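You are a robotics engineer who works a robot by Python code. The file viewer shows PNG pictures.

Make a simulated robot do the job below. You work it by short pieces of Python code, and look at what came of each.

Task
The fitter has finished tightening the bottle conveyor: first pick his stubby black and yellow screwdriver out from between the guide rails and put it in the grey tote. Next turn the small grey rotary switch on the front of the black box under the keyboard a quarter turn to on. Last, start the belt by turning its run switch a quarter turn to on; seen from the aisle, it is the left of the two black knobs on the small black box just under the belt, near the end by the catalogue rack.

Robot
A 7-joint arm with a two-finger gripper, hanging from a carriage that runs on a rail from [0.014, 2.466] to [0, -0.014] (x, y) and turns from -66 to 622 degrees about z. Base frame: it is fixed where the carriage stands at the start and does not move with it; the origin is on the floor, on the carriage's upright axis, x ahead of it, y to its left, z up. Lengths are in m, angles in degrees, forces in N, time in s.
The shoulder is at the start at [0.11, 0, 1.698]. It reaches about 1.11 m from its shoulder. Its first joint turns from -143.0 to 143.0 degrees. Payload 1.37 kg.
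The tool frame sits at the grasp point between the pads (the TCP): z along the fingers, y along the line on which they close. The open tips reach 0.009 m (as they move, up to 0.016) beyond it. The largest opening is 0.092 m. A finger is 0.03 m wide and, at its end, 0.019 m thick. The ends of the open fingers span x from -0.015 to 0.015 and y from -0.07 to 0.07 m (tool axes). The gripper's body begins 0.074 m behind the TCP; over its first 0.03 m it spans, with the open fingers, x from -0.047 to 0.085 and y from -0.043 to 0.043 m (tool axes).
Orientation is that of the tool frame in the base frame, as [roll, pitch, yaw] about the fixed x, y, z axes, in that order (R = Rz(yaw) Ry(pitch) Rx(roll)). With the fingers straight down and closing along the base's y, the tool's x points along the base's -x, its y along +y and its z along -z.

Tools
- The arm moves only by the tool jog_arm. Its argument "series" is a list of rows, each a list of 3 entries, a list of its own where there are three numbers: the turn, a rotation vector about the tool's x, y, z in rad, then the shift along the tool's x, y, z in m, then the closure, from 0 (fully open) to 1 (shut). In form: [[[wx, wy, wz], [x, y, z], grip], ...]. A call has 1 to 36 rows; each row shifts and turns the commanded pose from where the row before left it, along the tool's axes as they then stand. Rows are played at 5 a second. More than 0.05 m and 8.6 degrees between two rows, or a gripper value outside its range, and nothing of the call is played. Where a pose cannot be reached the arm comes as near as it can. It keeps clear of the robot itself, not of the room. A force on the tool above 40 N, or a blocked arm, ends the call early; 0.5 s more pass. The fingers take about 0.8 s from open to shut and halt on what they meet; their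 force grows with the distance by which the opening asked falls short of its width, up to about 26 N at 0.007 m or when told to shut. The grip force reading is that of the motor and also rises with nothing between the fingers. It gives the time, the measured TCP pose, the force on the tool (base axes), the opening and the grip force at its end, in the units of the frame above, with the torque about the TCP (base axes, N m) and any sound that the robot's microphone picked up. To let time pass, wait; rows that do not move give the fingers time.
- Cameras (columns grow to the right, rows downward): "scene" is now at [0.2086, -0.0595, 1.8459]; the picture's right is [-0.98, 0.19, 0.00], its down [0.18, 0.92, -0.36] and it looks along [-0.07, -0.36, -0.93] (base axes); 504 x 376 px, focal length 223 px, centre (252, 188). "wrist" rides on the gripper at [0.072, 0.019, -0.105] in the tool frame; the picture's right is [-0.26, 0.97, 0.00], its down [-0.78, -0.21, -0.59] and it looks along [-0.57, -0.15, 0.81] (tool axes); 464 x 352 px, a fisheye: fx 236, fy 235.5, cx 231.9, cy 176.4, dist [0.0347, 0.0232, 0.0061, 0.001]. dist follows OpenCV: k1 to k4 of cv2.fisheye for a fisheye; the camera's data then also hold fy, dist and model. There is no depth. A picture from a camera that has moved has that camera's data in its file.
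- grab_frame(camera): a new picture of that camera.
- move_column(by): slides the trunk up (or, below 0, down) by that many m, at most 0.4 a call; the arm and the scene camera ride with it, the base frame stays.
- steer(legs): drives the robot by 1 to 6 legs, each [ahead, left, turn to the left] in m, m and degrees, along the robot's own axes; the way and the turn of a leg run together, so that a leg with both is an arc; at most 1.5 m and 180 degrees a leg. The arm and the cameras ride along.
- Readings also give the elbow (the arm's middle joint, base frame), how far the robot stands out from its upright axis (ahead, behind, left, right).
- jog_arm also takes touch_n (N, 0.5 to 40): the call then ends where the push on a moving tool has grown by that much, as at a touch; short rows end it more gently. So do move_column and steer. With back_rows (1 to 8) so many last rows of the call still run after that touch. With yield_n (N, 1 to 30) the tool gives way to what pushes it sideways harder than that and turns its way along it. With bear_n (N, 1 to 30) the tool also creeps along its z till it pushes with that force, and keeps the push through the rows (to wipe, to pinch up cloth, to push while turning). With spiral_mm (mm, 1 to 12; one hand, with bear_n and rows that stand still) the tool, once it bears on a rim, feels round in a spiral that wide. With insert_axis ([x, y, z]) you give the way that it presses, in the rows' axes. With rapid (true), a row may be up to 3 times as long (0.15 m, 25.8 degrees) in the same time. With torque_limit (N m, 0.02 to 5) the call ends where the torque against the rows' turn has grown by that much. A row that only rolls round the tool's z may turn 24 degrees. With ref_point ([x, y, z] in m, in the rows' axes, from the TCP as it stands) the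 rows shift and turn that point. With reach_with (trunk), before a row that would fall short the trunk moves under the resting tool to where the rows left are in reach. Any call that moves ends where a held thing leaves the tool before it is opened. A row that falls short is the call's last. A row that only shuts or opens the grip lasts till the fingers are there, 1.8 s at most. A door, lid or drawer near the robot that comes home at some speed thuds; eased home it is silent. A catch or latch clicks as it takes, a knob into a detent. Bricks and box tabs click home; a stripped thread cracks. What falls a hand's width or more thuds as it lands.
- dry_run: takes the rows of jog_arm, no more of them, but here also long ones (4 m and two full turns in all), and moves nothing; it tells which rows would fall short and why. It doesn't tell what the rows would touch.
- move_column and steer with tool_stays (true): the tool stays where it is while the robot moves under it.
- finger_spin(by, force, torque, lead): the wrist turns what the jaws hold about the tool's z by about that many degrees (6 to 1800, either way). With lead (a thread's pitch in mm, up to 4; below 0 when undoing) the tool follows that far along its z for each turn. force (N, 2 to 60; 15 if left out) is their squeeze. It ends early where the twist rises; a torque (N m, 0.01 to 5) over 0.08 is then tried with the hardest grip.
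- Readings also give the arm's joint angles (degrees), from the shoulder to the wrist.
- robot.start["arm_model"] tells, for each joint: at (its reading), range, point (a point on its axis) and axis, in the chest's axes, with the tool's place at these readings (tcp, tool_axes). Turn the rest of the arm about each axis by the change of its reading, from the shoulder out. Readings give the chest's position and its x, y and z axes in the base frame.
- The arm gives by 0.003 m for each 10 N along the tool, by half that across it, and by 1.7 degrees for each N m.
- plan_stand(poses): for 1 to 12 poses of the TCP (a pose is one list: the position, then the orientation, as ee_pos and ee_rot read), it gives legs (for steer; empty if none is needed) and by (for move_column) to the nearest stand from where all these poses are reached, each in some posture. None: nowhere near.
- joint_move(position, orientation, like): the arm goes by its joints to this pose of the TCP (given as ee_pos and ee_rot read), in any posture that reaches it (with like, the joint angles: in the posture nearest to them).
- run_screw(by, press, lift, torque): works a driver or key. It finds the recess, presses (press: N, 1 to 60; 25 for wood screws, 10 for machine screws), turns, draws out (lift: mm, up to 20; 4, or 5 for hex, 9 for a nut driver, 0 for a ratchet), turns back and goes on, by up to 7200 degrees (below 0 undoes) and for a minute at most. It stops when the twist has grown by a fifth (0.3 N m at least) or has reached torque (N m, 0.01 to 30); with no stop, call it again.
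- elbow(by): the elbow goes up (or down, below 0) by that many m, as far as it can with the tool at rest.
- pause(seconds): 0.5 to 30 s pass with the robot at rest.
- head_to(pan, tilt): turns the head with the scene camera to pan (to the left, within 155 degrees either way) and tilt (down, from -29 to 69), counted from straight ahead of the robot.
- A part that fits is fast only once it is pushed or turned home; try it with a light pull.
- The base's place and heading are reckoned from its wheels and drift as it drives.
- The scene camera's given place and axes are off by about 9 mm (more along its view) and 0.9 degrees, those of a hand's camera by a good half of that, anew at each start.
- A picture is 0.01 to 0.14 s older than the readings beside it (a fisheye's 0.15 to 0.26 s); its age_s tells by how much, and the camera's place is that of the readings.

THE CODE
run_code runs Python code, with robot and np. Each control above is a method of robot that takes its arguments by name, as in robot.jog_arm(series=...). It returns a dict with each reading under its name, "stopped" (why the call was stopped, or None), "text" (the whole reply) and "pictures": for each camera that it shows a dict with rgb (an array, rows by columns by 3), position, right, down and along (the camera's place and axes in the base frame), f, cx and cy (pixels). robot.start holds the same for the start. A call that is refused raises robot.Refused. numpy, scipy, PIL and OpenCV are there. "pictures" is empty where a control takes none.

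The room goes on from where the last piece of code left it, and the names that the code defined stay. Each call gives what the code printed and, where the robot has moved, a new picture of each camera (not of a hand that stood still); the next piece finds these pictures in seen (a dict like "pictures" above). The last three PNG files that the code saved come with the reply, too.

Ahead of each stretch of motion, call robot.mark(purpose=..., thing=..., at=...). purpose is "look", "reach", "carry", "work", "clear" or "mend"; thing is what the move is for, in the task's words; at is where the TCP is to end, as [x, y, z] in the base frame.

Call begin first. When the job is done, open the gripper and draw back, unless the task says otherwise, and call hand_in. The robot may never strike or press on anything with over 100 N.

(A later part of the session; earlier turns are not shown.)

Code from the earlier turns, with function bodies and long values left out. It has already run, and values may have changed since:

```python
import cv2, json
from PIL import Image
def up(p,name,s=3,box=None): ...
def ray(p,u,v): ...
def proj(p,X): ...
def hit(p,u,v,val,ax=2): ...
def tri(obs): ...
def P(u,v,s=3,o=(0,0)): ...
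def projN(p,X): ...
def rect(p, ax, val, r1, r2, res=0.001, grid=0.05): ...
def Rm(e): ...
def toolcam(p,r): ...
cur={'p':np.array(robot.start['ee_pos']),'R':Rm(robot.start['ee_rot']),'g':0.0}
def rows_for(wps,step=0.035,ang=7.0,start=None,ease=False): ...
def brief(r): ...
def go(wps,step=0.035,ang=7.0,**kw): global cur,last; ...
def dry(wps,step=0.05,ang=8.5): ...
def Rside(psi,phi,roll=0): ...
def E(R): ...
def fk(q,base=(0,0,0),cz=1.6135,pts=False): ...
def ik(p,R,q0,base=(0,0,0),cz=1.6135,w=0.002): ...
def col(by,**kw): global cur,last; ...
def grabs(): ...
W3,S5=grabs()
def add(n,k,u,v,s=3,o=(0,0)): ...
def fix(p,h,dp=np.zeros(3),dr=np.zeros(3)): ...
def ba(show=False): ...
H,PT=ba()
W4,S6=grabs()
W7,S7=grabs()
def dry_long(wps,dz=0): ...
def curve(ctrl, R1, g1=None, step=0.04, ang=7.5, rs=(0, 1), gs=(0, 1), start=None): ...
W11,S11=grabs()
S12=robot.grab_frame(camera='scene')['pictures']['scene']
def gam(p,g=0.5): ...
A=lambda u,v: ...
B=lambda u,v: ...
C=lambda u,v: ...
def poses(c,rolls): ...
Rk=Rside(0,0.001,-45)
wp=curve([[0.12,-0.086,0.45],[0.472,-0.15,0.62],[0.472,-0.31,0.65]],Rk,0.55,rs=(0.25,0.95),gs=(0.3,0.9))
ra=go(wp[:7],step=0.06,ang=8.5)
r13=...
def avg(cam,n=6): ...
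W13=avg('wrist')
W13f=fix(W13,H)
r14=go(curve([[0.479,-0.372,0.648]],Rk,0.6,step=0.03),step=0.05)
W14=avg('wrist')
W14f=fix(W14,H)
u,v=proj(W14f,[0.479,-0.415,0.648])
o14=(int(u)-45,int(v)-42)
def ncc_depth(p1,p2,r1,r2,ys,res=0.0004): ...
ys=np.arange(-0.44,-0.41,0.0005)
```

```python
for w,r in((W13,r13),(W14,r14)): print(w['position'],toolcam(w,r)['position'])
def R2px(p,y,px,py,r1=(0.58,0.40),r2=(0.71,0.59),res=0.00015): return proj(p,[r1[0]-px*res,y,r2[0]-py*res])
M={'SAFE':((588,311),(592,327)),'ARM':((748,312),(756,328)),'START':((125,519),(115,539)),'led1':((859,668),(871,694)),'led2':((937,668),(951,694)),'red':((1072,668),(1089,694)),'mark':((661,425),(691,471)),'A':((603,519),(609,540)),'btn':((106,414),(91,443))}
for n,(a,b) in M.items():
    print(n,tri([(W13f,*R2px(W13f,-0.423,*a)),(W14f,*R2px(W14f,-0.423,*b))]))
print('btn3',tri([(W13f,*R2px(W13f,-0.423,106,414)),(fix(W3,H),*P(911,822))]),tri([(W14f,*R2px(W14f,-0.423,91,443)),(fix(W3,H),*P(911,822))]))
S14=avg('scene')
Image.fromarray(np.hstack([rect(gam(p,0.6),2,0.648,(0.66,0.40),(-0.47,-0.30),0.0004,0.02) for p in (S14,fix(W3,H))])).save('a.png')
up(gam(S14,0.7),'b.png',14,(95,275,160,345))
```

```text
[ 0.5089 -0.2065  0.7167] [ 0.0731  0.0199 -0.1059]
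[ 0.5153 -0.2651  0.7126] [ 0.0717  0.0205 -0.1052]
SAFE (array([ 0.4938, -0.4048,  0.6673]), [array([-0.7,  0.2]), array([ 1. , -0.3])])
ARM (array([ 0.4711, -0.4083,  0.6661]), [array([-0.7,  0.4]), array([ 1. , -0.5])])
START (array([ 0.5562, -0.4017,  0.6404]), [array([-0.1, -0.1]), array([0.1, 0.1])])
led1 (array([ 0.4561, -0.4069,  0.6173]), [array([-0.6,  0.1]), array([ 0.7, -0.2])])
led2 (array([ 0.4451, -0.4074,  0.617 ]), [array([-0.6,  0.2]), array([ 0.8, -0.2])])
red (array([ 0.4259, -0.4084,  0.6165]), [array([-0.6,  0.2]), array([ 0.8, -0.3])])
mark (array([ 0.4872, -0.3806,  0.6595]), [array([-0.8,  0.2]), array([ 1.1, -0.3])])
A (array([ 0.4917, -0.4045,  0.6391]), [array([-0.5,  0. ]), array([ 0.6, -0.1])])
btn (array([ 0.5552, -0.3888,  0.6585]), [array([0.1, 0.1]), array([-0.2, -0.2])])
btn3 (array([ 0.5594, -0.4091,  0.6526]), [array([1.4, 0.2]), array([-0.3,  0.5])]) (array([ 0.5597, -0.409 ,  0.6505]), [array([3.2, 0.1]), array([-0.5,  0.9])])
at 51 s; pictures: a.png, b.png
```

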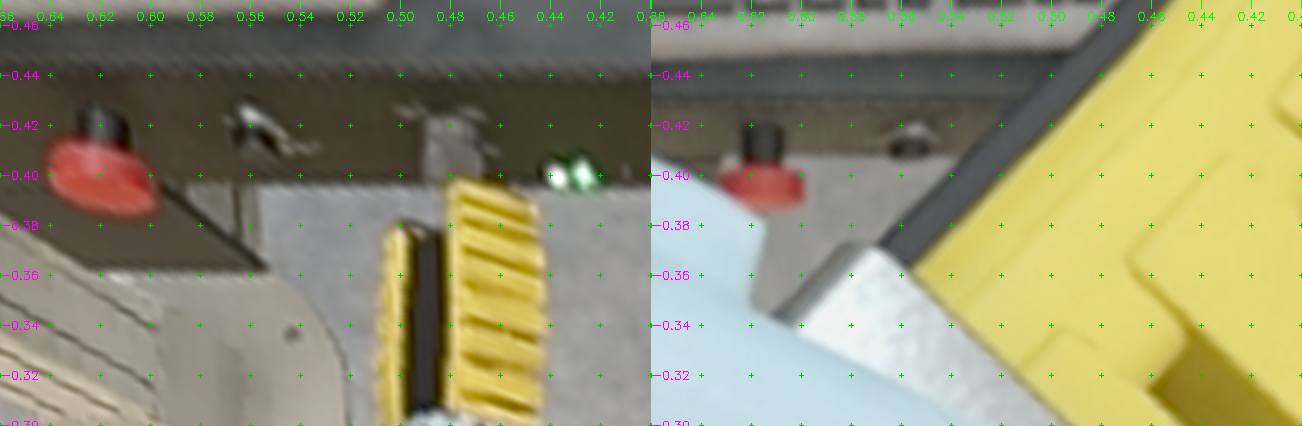

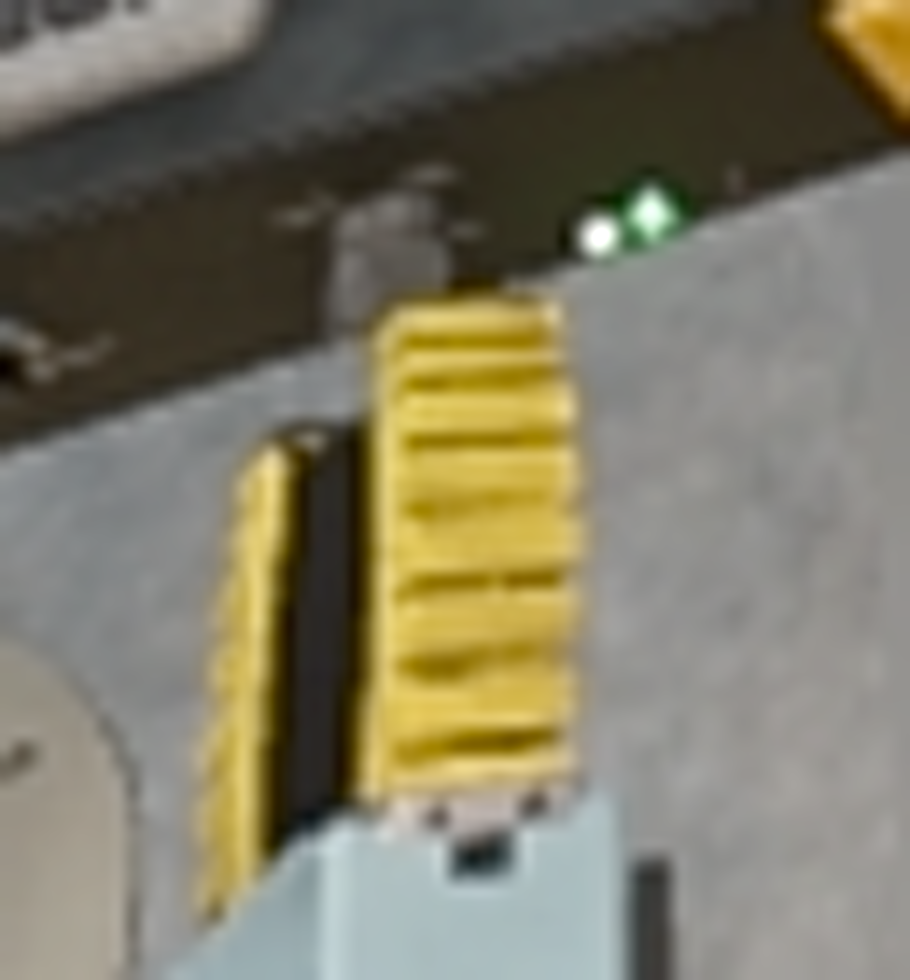

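```python
r15=go([([0.481,-0.393,0.6503],Rk,0.72)],step=0.008,touch_n=3)
W15=avg('wrist'); W15f=fix(W15,H); S15=avg('scene')
print(W15f['position'],toolcam(W15,r15)['position'])
Image.fromarray(rect(gam(W15f,0.6),1,-0.423,(0.58,0.40),(0.71,0.59),0.00015,0.01)).save('b.png')
up(gam(W15,0.6),'a.png',8,(170,105,300,215))
Image.fromarray(rect(gam(S15,0.6),2,0.65,(0.58,0.40),(-0.46,-0.34),0.0002,0.01)).save('c.png')
```

```text
clock: 52.1
ee_pos: [0.4808, -0.393, 0.6525]
ee_rot: [89.8, -45.0, 0.1]
force: [0.0, -0.8, -0.1]
ft_torque: [-0.03, 0.01, 0.02]
gripper_width: 0.0265
finger_force: 2.5
joint angles: [22.0, 1.7, -5.8, 22.9, -99.2, -22.6, -142.0]
elbow: [0.2874, -0.0213, 0.6285]
joints allow a turn about the tool's z of: [310.0, -30.0]
trunk travel left (down, up): [-0.002, 0.579]
robot x, y, heading: [0.0012, -0.0041, 0.1]
stands out: [0.538, 0.14, 0.101, 0.411]
chest position: [-0.0011, -0.0006, 1.0845]
chest axes: [[1.0, 0.0, 0.0], [0.0, 1.0, 0.0], [0.0, 0.0, 1.0]]
head pan, tilt: [-109.9, 48.0]
[ 0.5177 -0.2957  0.7141] [ 0.071   0.0206 -0.1039]
at 52 s; pictures: scene, wrist, b.png, a.png, c.png
```

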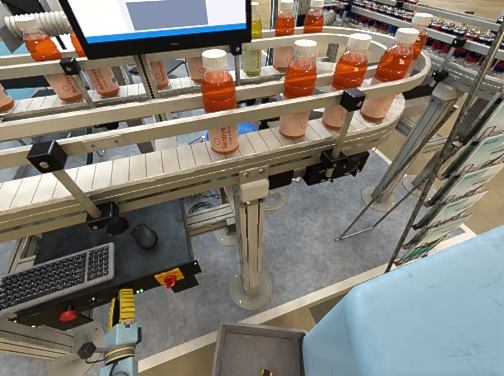

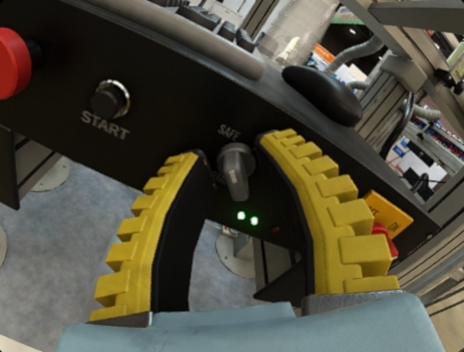

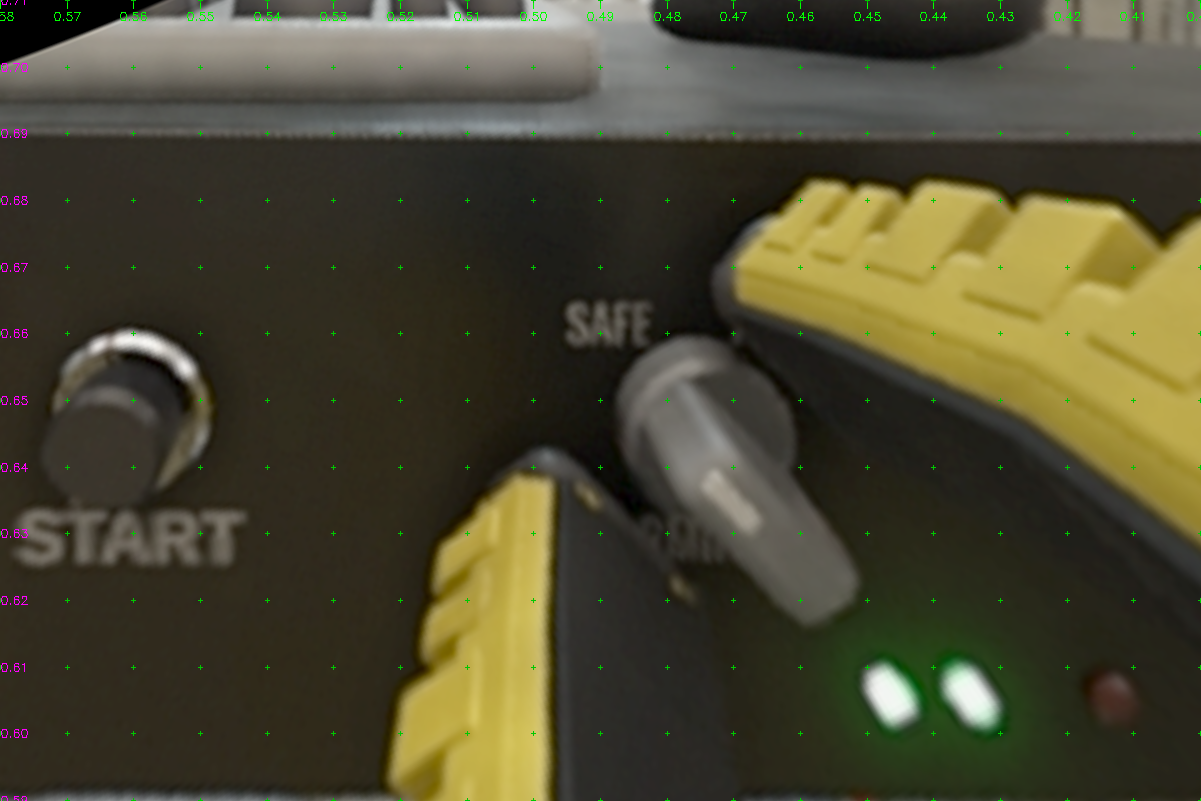

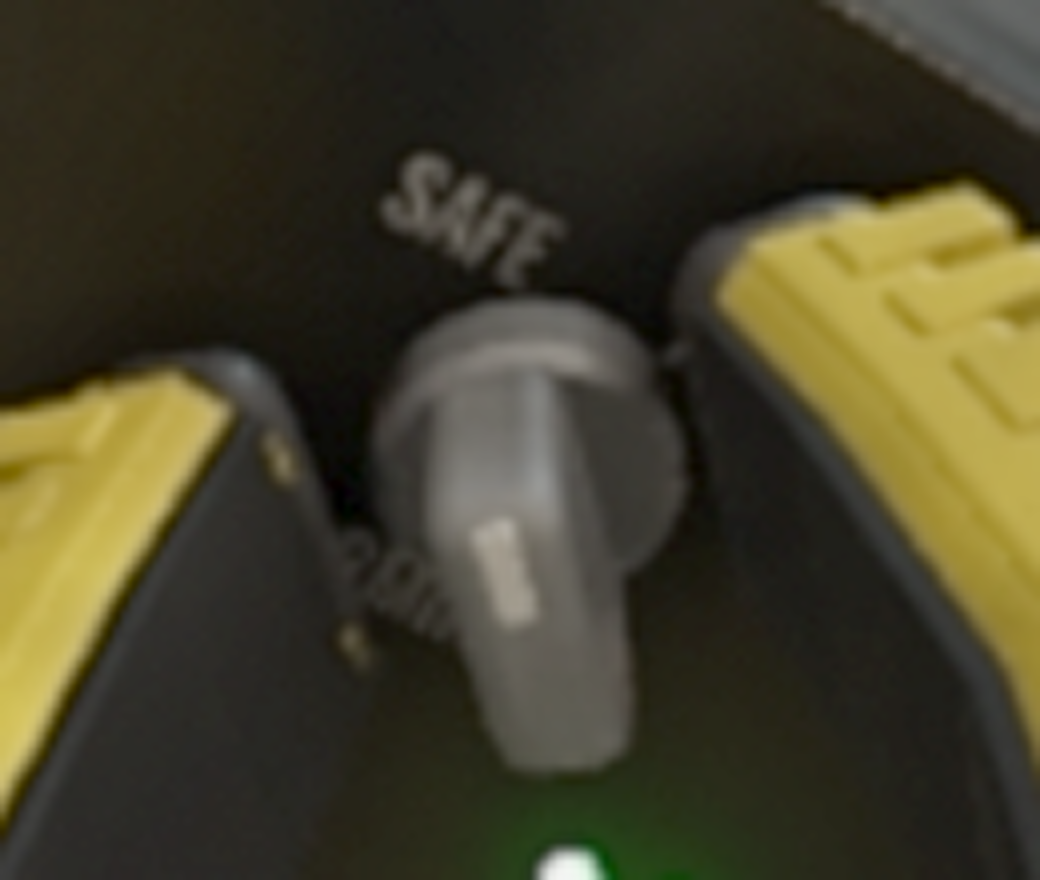

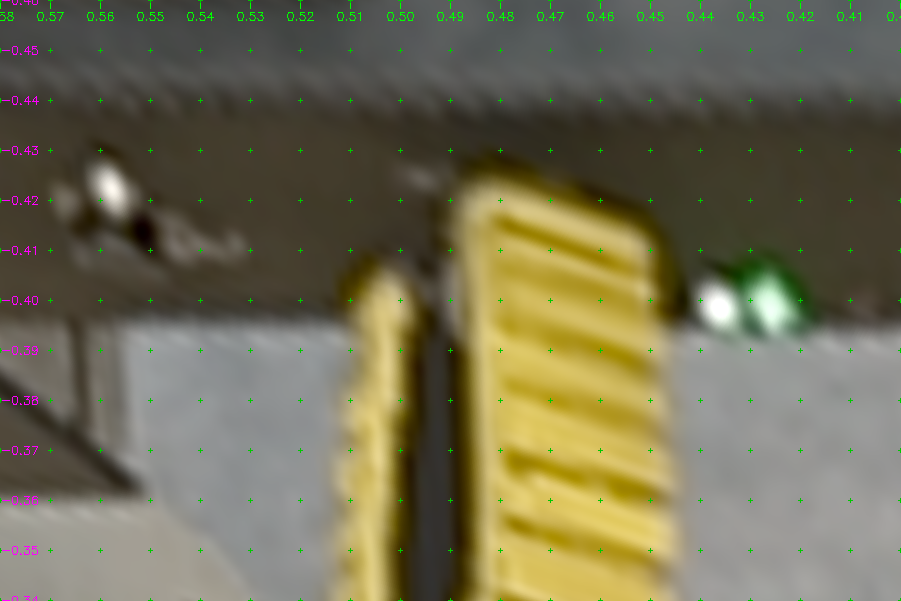

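```python
robot.mark(purpose='work',thing='small grey rotary switch',at=[0.481,-0.392,0.651])
def jog(rows,**kw):
    global cur,last
    r=robot.jog_arm(series=rows,**kw); last=r; cur={'p':np.array(r['ee_pos']),'R':Rm(r['ee_rot']),'g':rows[-1][2]}; print(r['text']); return r
Z=[0,0,0]
r16=jog([[Z,[0,0,-0.001],0.82],[Z,Z,1.0]])
W16=avg('wrist',3); up(gam(W16,0.6),'a.png',6,(150,105,330,255))
```

```text
clock: 52.8
ee_pos: [0.4809, -0.3903, 0.6522]
ee_rot: [89.8, -45.0, 0.1]
force: [-0.3, 2.2, 0.7]
ft_torque: [0.02, -0.04, -0.01]
gripper_width: 0.0019
finger_force: 25.9
joint angles: [21.8, 1.6, -5.9, 22.9, -99.3, -22.7, -142.0]
elbow: [0.2891, -0.019, 0.6276]
joints allow a turn about the tool's z of: [310.0, -30.0]
trunk travel left (down, up): [-0.002, 0.579]
robot x, y, heading: [0.0012, -0.0041, 0.1]
stands out: [0.539, 0.14, 0.101, 0.407]
chest position: [0.0003, 0.0003, 1.0843]
chest axes: [[1.0, 0.0001, -0.0001], [-0.0001, 1.0, 0.0004], [0.0001, -0.0004, 1.0]]
head pan, tilt: [-109.9, 48.0]
at 53 s; pictures: scene, wrist, a.png
```

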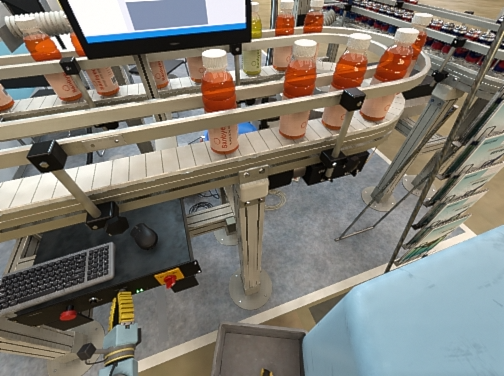

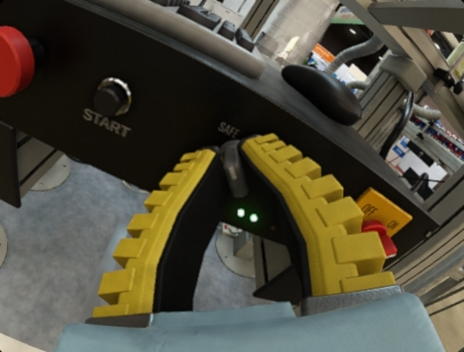

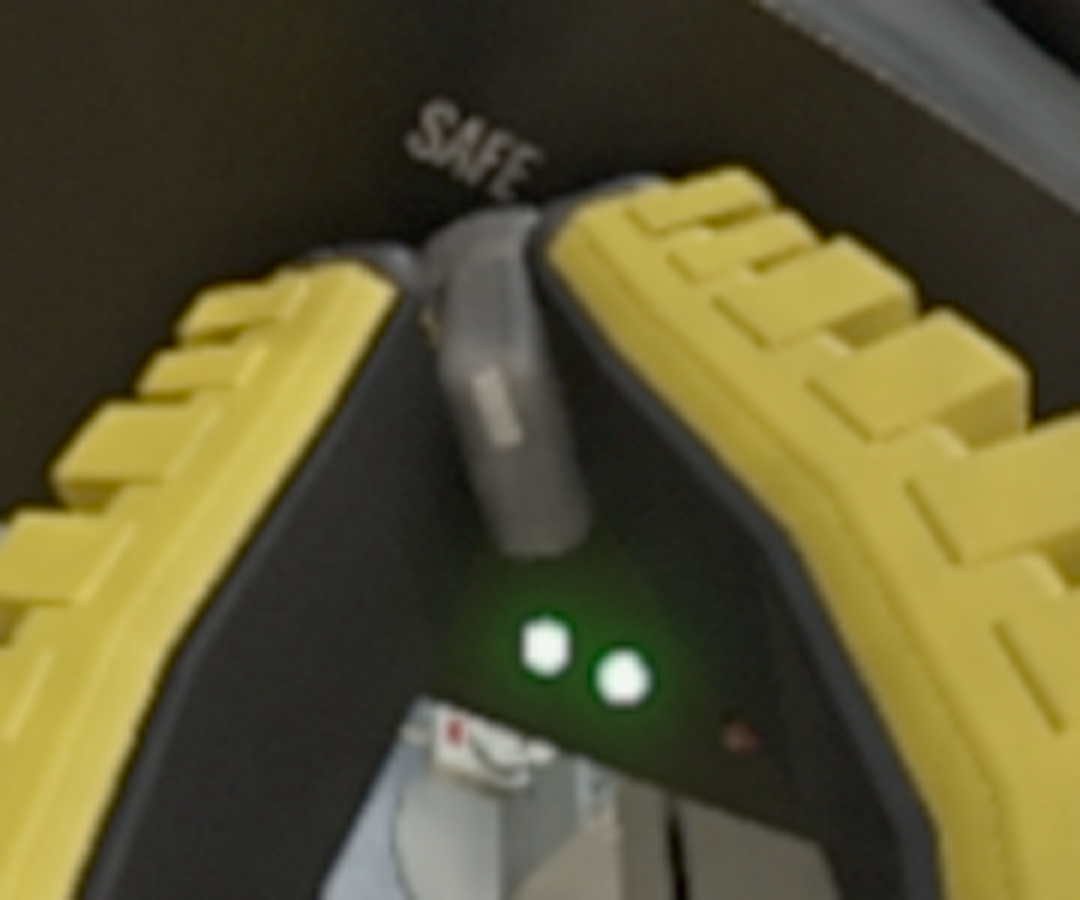

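```python
st=[4,8]+[10]*6+[8,6,4]; print(sum(st))
r17=jog([[[0,0,np.radians(a)],Z,1.0] for a in st],torque_limit=0.5)
W17=avg('wrist',3); up(gam(W17,0.6),'a.png',6,(150,105,330,255))
Image.fromarray(rect(gam(fix(W17,H),0.6),1,-0.415,(0.58,0.40),(0.71,0.59),0.00015,0.01)).save('b.png')
```

```text
90
clock: 55.3
ee_pos: [0.4784, -0.3909, 0.6515]
ee_rot: [-90.0, -45.2, 179.3]
force: [-5.7, 3.7, 2.8]
ft_torque: [0.07, 0.02, 0.04]
gripper_width: 0.0019
finger_force: 26.2
joint angles: [18.7, 1.6, -3.6, 23.1, -94.9, -23.9, -52.8]
elbow: [0.2836, -0.0295, 0.6228]
joints allow a turn about the tool's z of: [220.0, -120.0]
trunk travel left (down, up): [-0.002, 0.579]
robot x, y, heading: [0.0012, -0.0041, 0.1]
stands out: [0.538, 0.141, 0.1, 0.407]
chest position: [-0.0016, -0.0003, 1.0841]
chest axes: [[1.0, -0.0001, -0.0006], [0.0001, 1.0, 0.0003], [0.0006, -0.0003, 1.0]]
head pan, tilt: [-109.9, 48.0]
heard: click
at 55 s; pictures: scene, wrist, a.png, b.png
```

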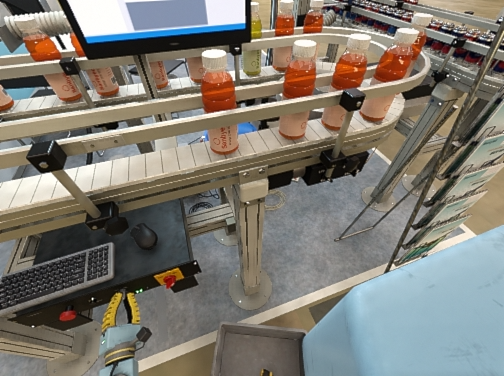

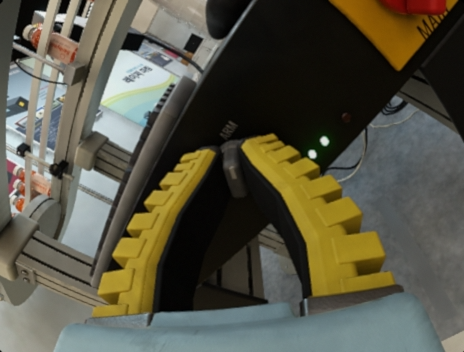

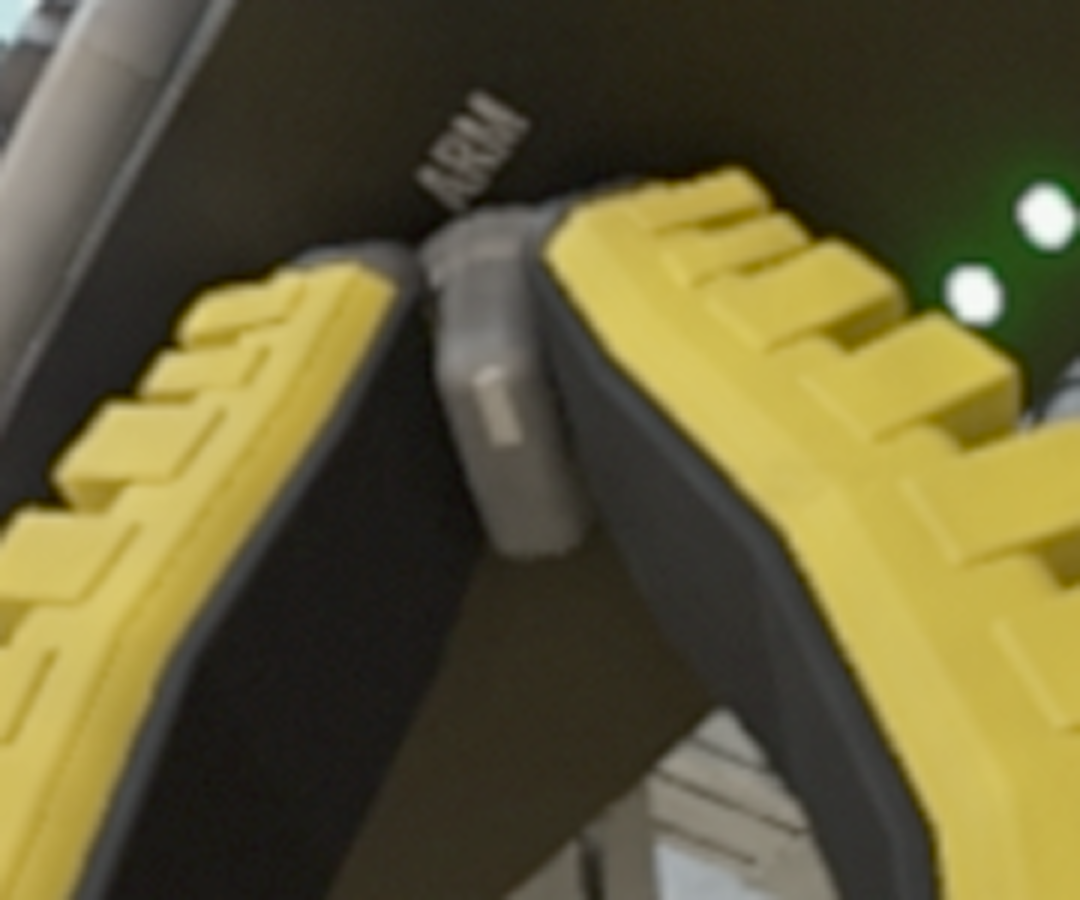

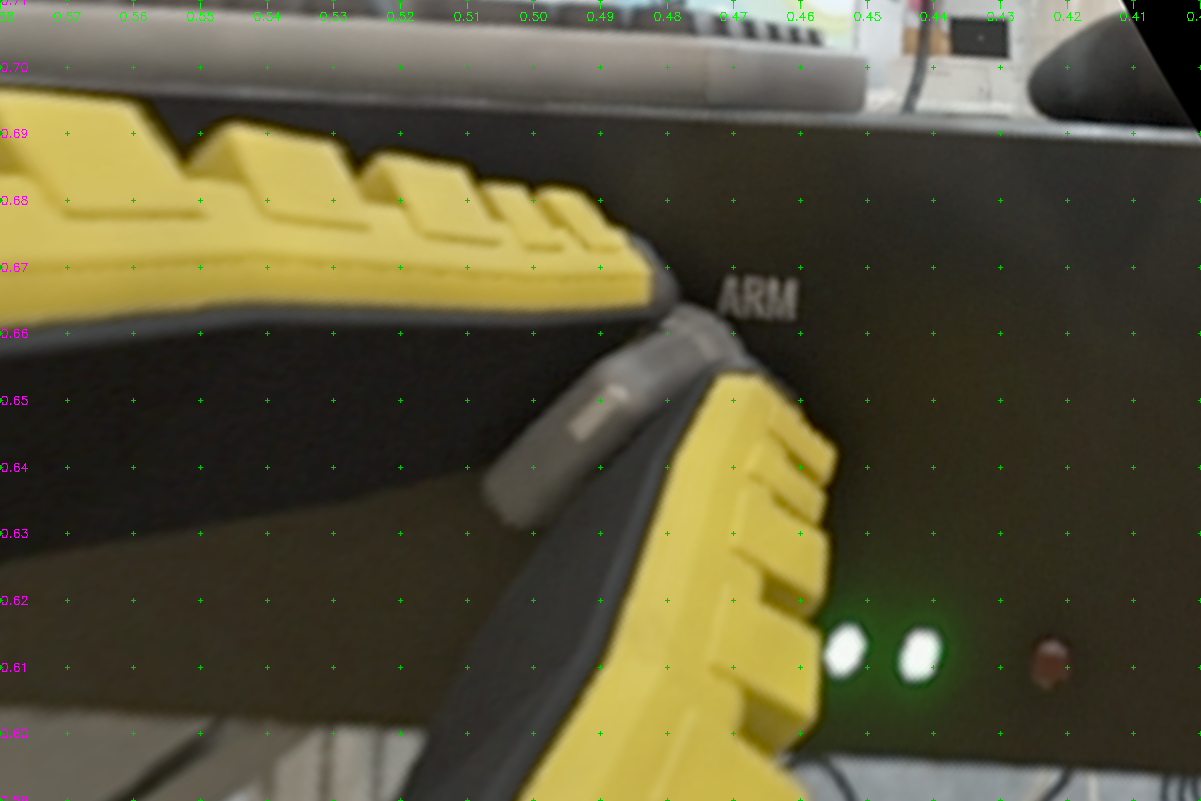

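```python
robot.mark(purpose='clear',thing='small grey rotary switch',at=[0.478,-0.33,0.652])
r18=jog([[Z,Z,0.68],[Z,[0,0,-0.015],0.68],[Z,[0,0,-0.03],0.68],[Z,[0,0,-0.02],0.68]])
W18=avg('wrist',4); W18f=fix(W18,H)
Image.fromarray(rect(gam(W18f,0.6),1,-0.415,(0.58,0.40),(0.71,0.59),0.00015,0.01)).save('b.png')
print('post end',tri([(fix(W3,H),*P(1146,412)),(fix(W4,H),*P(1280,553)),(fix(W7,H),*P(1297,612)),(S11,*P(953,145,10,(200,150)))]))
print('post block',tri([(fix(W3,H),*P(1196,343)),(fix(W4,H),*P(1367,487)),(S11,*P(879,449)),(S12,*P(284,683))]), tri([A(558,425),C(482,483)]))
up(W18,'w.png',2)
```

```text
clock: 57.8
ee_pos: [0.4811, -0.327, 0.6506]
ee_rot: [-90.0, -45.1, 179.8]
force: [-0.6, -0.3, 0.0]
ft_torque: [0.03, 0.0, 0.0]
gripper_width: 0.0303
finger_force: 3.1
joint angles: [10.0, 0.7, -5.0, 23.9, -98.7, -26.4, -52.9]
elbow: [0.2727, 0.0125, 0.6232]
joints allow a turn about the tool's z of: [220.0, -120.0]
trunk travel left (down, up): [-0.002, 0.579]
robot x, y, heading: [0.0012, -0.0041, 0.1]
stands out: [0.54, 0.14, 0.1, 0.344]
chest position: [0.0007, -0.0005, 1.0855]
chest axes: [[1.0, 0.0, 0.0001], [0.0, 1.0, 0.0], [-0.0001, 0.0, 1.0]]
head pan, tilt: [-109.9, 48.0]
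post end (array([ 0.3937, -0.4273,  0.9062]), [array([1.5, 1.1]), array([-0.4, -2.4]), array([-2.1, -3.6]), array([-2.1,  1. ])])
post block (array([ 0.4022, -0.4125,  0.9638]), [array([-0.2, -1.1]), array([-1.6, -4.8]), array([-2.6,  1.7]), array([ 0.7, -0.2])]) (array([-0.1574, -0.4141,  0.9558]), [array([0.1, 0. ]), array([-0. , -0.1])])
at 58 s; pictures: scene, wrist, b.png, w.png
```

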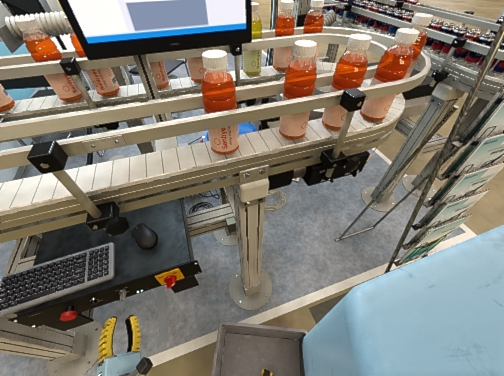

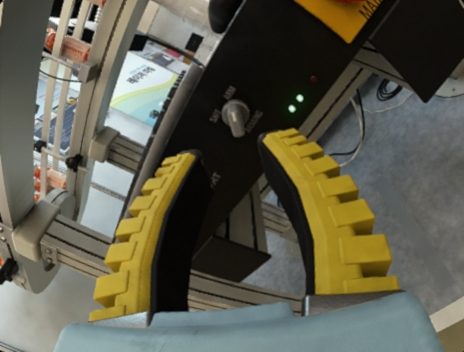

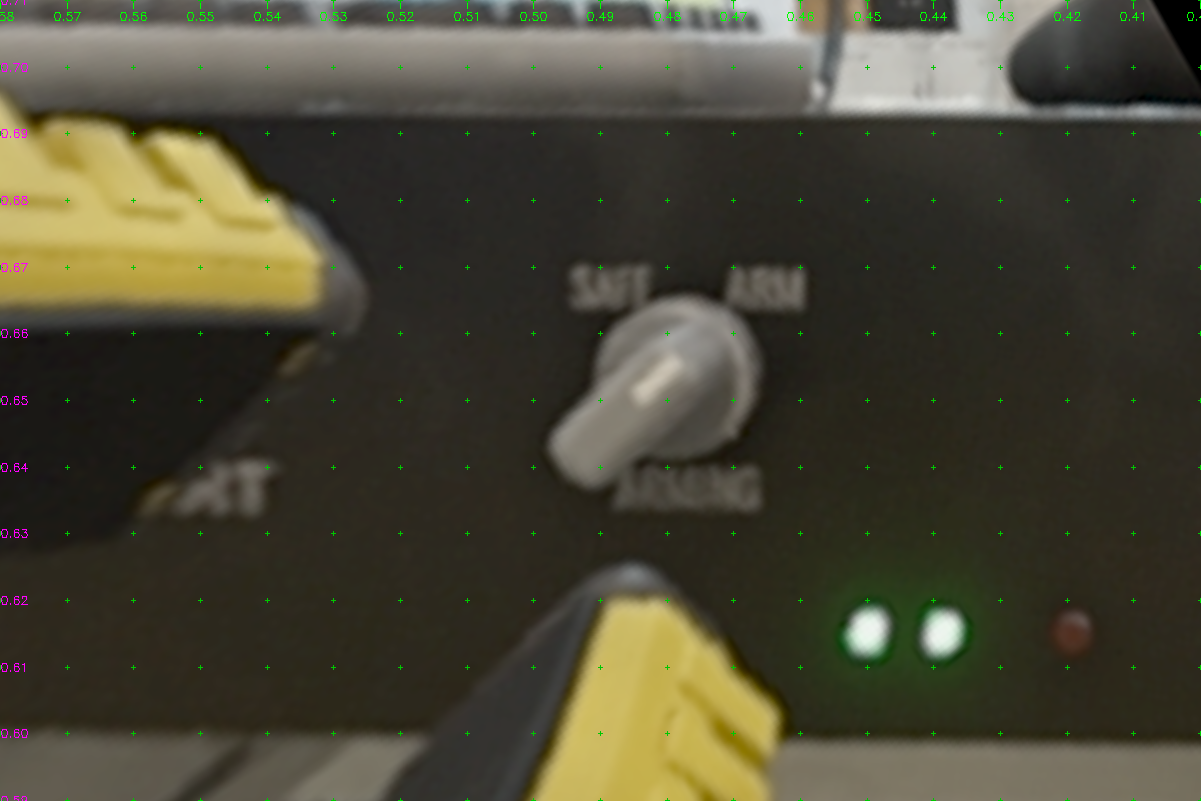

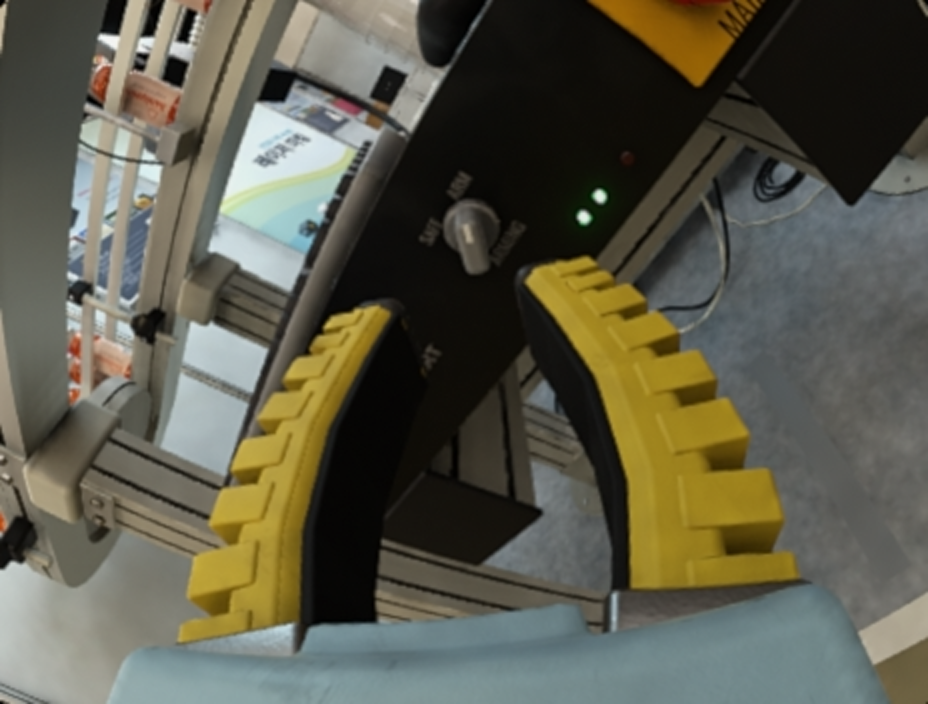

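```python
Rk=Rside(0,0.001,-45)
for dy,dz in ((0,0),(0,0.2),(0.15,0),(0.25,0),(0.35,0),(0.15,0.2),(0.25,0.2)):
    o=np.array([0,-dy,-dz])
    wp=curve([np.array([0.2,-0.25+dy*0.5,0.8+dz*0.3])+o,np.array([-0.18,-0.25,0.875])+o,np.array([-0.18,-0.33,0.875])+o],Rk,0.68,step=0.045)
    d=rows_for(wp,0.05,8.5)[0]
    print(dy,dz,len(d),robot.dry_run(series=d+[[[0,0,0],[0,0,0.10],0.5],[[0,0,np.pi/2],[0,0,0],0.5]])['text'])
```

```text
0 0 19 would fall short: row 7, 8, 9, 10, 11, 12, 13, 14, 15, 16, 17, 18, 19, 20, 21 (row 7: joint 4 at its end (1 is at the shoulder); short by 0.041 m and 5.0 degrees; the last pose is in reach with the trunk moved by 0.1 m; with reach_with the robot looks for a place from which the rows are in reach)
0 0.2 18 would fall short: row 9, 10, 11, 12, 13, 14, 15, 16, 17, 18, 19, 20 (row 9: joint 3, 4 at its end (1 is at the shoulder); short by 0.017 m and 2.0 degrees; another posture of the arm reaches the last pose; with reach_with the robot looks for a place from which the rows are in reach)
0.15 0 19 would fall short: row 7, 8, 9, 10, 11, 12, 13, 14, 15, 16, 17, 18, 19, 20, 21 (row 7: joint 4 at its end (1 is at the shoulder); short by 0.045 m and 5.0 degrees; another posture of the arm reaches the last pose; with reach_with the robot looks for a place from which the rows are in reach)
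0.25 0 20 would fall short: row 7, 8, 9, 10, 11, 12, 13, 14, 15, 16, 17, 18, 19, 20, 21, 22 (row 7: joint 4 at its end (1 is at the shoulder); short by 0.024 m and 3.0 degrees; another posture of the arm reaches the last pose; with reach_with the robot looks for a place from which the rows are in reach)
0.35 0 20 would fall short: row 7, 8, 9, 10, 11, 12, 13, 14, 15, 16, 17, 18, 19, 20, 21, 22 (row 7: joint 4 at its end (1 is at the shoulder); short by 0.003 m and 0.0 degrees; another posture of the arm reaches the last pose; with reach_with the robot looks for a place from which the rows are in reach)
0.15 0.2 18 every row is in reach
0.25 0.2 19 every row is in reach
at 58 s; pictures: scene, wrist
```

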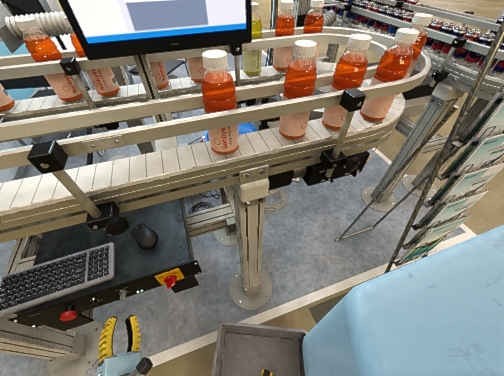

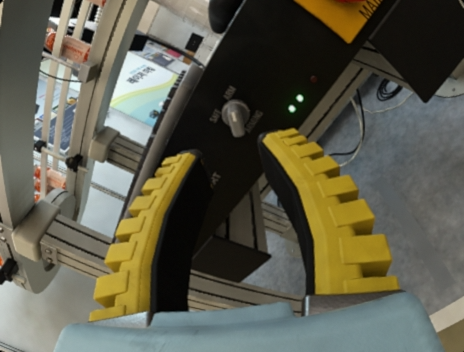

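```python
robot.mark(purpose='reach',thing='run switch',at=[-0.18,-0.425,0.875])
r19=robot.steer(legs=[[0.001,0.22,0]]); print(r19['text']); cur={'p':np.array(r19['ee_pos']),'R':Rm(r19['ee_rot']),'g':cur['g']}
S19=avg('scene',8)
r20=col(0.22); S20=avg('scene',4)
Image.fromarray(np.vstack([rect(gam(p,0.5),1,-0.452,(-0.05,-0.38),(0.99,0.80),0.0004,0.02) for p in (S19,S20)])).save('b.png')
up(S19,'s.png')
```

```text
clock: 59.7
ee_pos: [0.4818, -0.112, 0.6519]
ee_rot: [-90.0, -45.1, 179.6]
force: [-0.2, -0.2, -0.3]
ft_torque: [0.0, 0.02, -0.02]
gripper_width: 0.0303
finger_force: 2.8
joint angles: [10.0, 0.7, -5.0, 23.9, -98.7, -26.4, -52.8]
elbow: [0.2727, 0.2283, 0.6242]
trunk travel left (down, up): [-0.002, 0.579]
robot x, y, heading: [0.0021, 0.216, -0.2]
stands out: [0.54, 0.14, 0.1, 0.344]
chest position: [0.001, 0.216, 1.0851]
chest axes: [[1.0, -0.0024, 0.0], [0.0024, 1.0, 0.0002], [0.0, -0.0002, 1.0]]
head pan, tilt: [-109.9, 48.0]
clock: 63.0
ee_pos: [0.4811, -0.112, 0.8705]
ee_rot: [-90.0, -45.1, 179.6]
force: [-0.4, 0.0, -0.3]
ft_torque: [-0.03, 0.02, -0.04]
gripper_width: 0.0303
finger_force: 2.6
joint angles: [10.1, 0.7, -5.1, 23.9, -98.8, -26.4, -52.8]
elbow: [0.2735, 0.2308, 0.8424]
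trunk travel left (down, up): [-0.222, 0.359]
robot x, y, heading: [-0.0009, 0.2182, 0.1]
stands out: [0.54, 0.14, 0.1, 0.345]
chest position: [0.0019, 0.2181, 1.3058]
chest axes: [[1.0, -0.0025, 0.0], [0.0025, 1.0, 0.0], [0.0, 0.0, 1.0]]
head pan, tilt: [-109.9, 48.0]
at 63 s; pictures: scene, wrist, b.png, s.png
```

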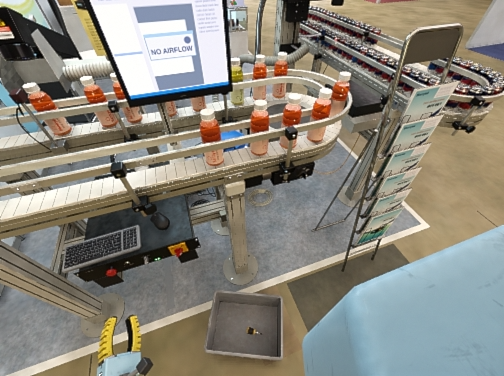

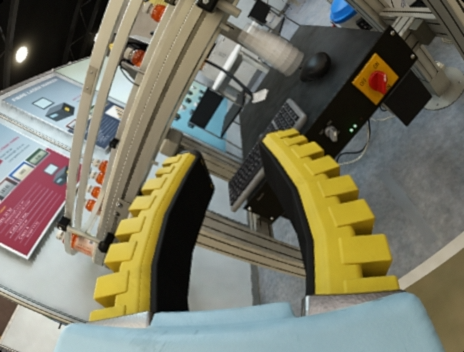

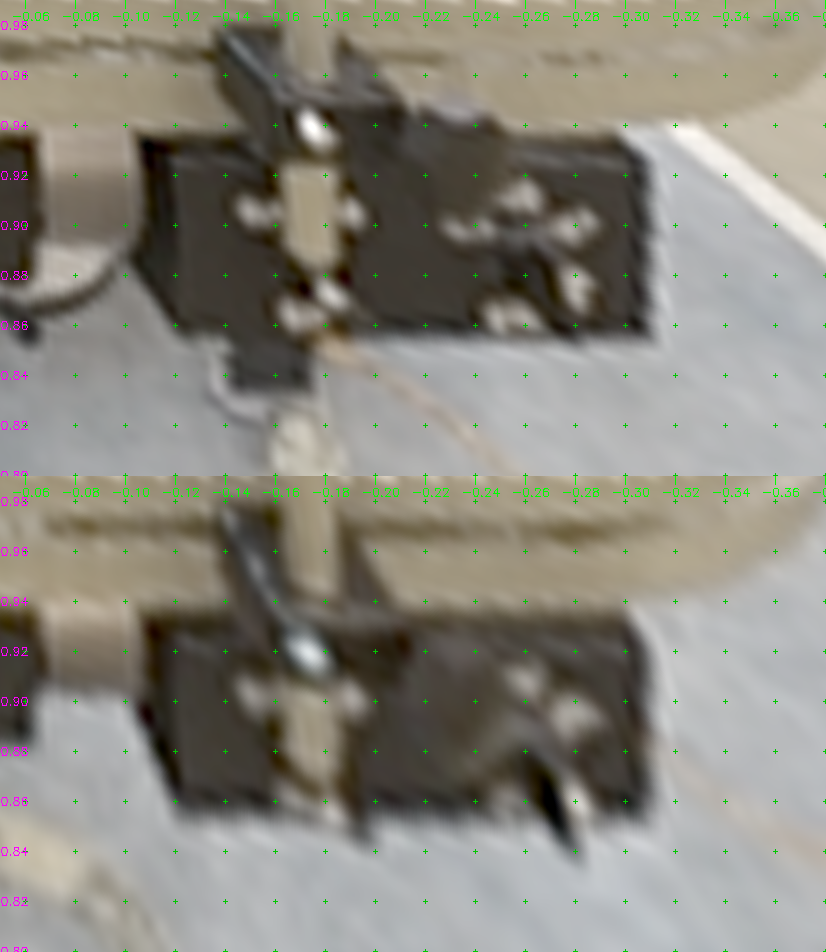

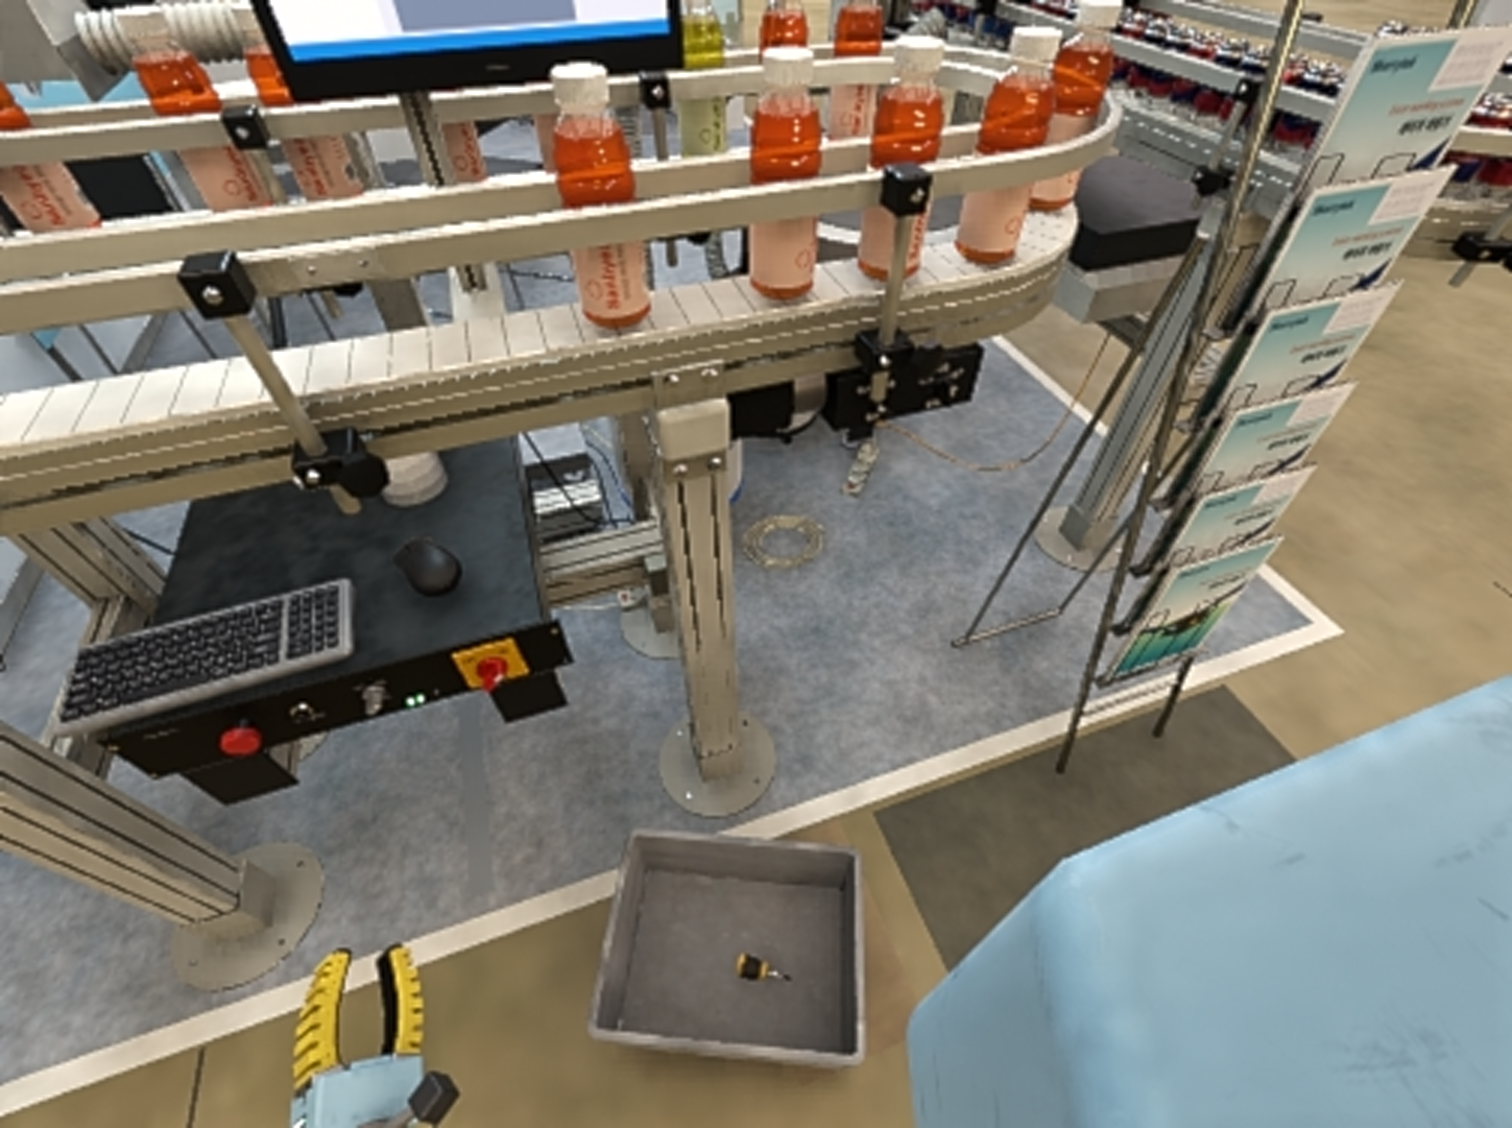

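```python
wp=curve([[0.15,-0.17,0.875],[-0.168,-0.23,0.88],[-0.168,-0.335,0.88]],Rk,0.7,step=0.04)
d=rows_for(wp,0.05,8.5)[0]
t=robot.dry_run(series=d+[[[0,0,0],[0,0,0.09],0.5],[[0,0,np.pi/2],[0,0,0],0.5]])['text']; print(t)
if 'every row' in t:
    r21=go(wp,step=0.05,ang=8.5); W21=avg('wrist'); W21f=fix(W21,H); S21=avg('scene',4)
    up(gam(W21,0.6),'w.png')
    Image.fromarray(rect(gam(W21f,0.5),1,-0.452,(-0.10,-0.32),(0.97,0.83),0.0002,0.01)).save('b.png')
```

```text
every row is in reach
clock: 68.5
ee_pos: [-0.1673, -0.3372, 0.8824]
ee_rot: [90.1, -45.3, 0.0]
force: [0.7, 0.2, 0.5]
ft_torque: [0.02, -0.01, -0.03]
gripper_width: 0.0282
finger_force: 2.7
joint angles: [82.7, -4.0, 34.5, 17.9, -138.0, -7.0, -14.7]
elbow: [-0.1349, 0.1292, 0.9437]
joints allow a turn about the tool's z of: [190.0, -170.0]
trunk travel left (down, up): [-0.222, 0.359]
robot x, y, heading: [-0.0009, 0.2181, 0.1]
stands out: [0.312, 0.229, 0.11, 0.572]
chest position: [0.0018, 0.218, 1.3061]
chest axes: [[1.0, -0.0025, 0.0], [0.0025, 1.0, -0.0001], [0.0, 0.0001, 1.0]]
head pan, tilt: [-109.9, 48.0]
at 69 s; pictures: scene, wrist, w.png, b.png
```

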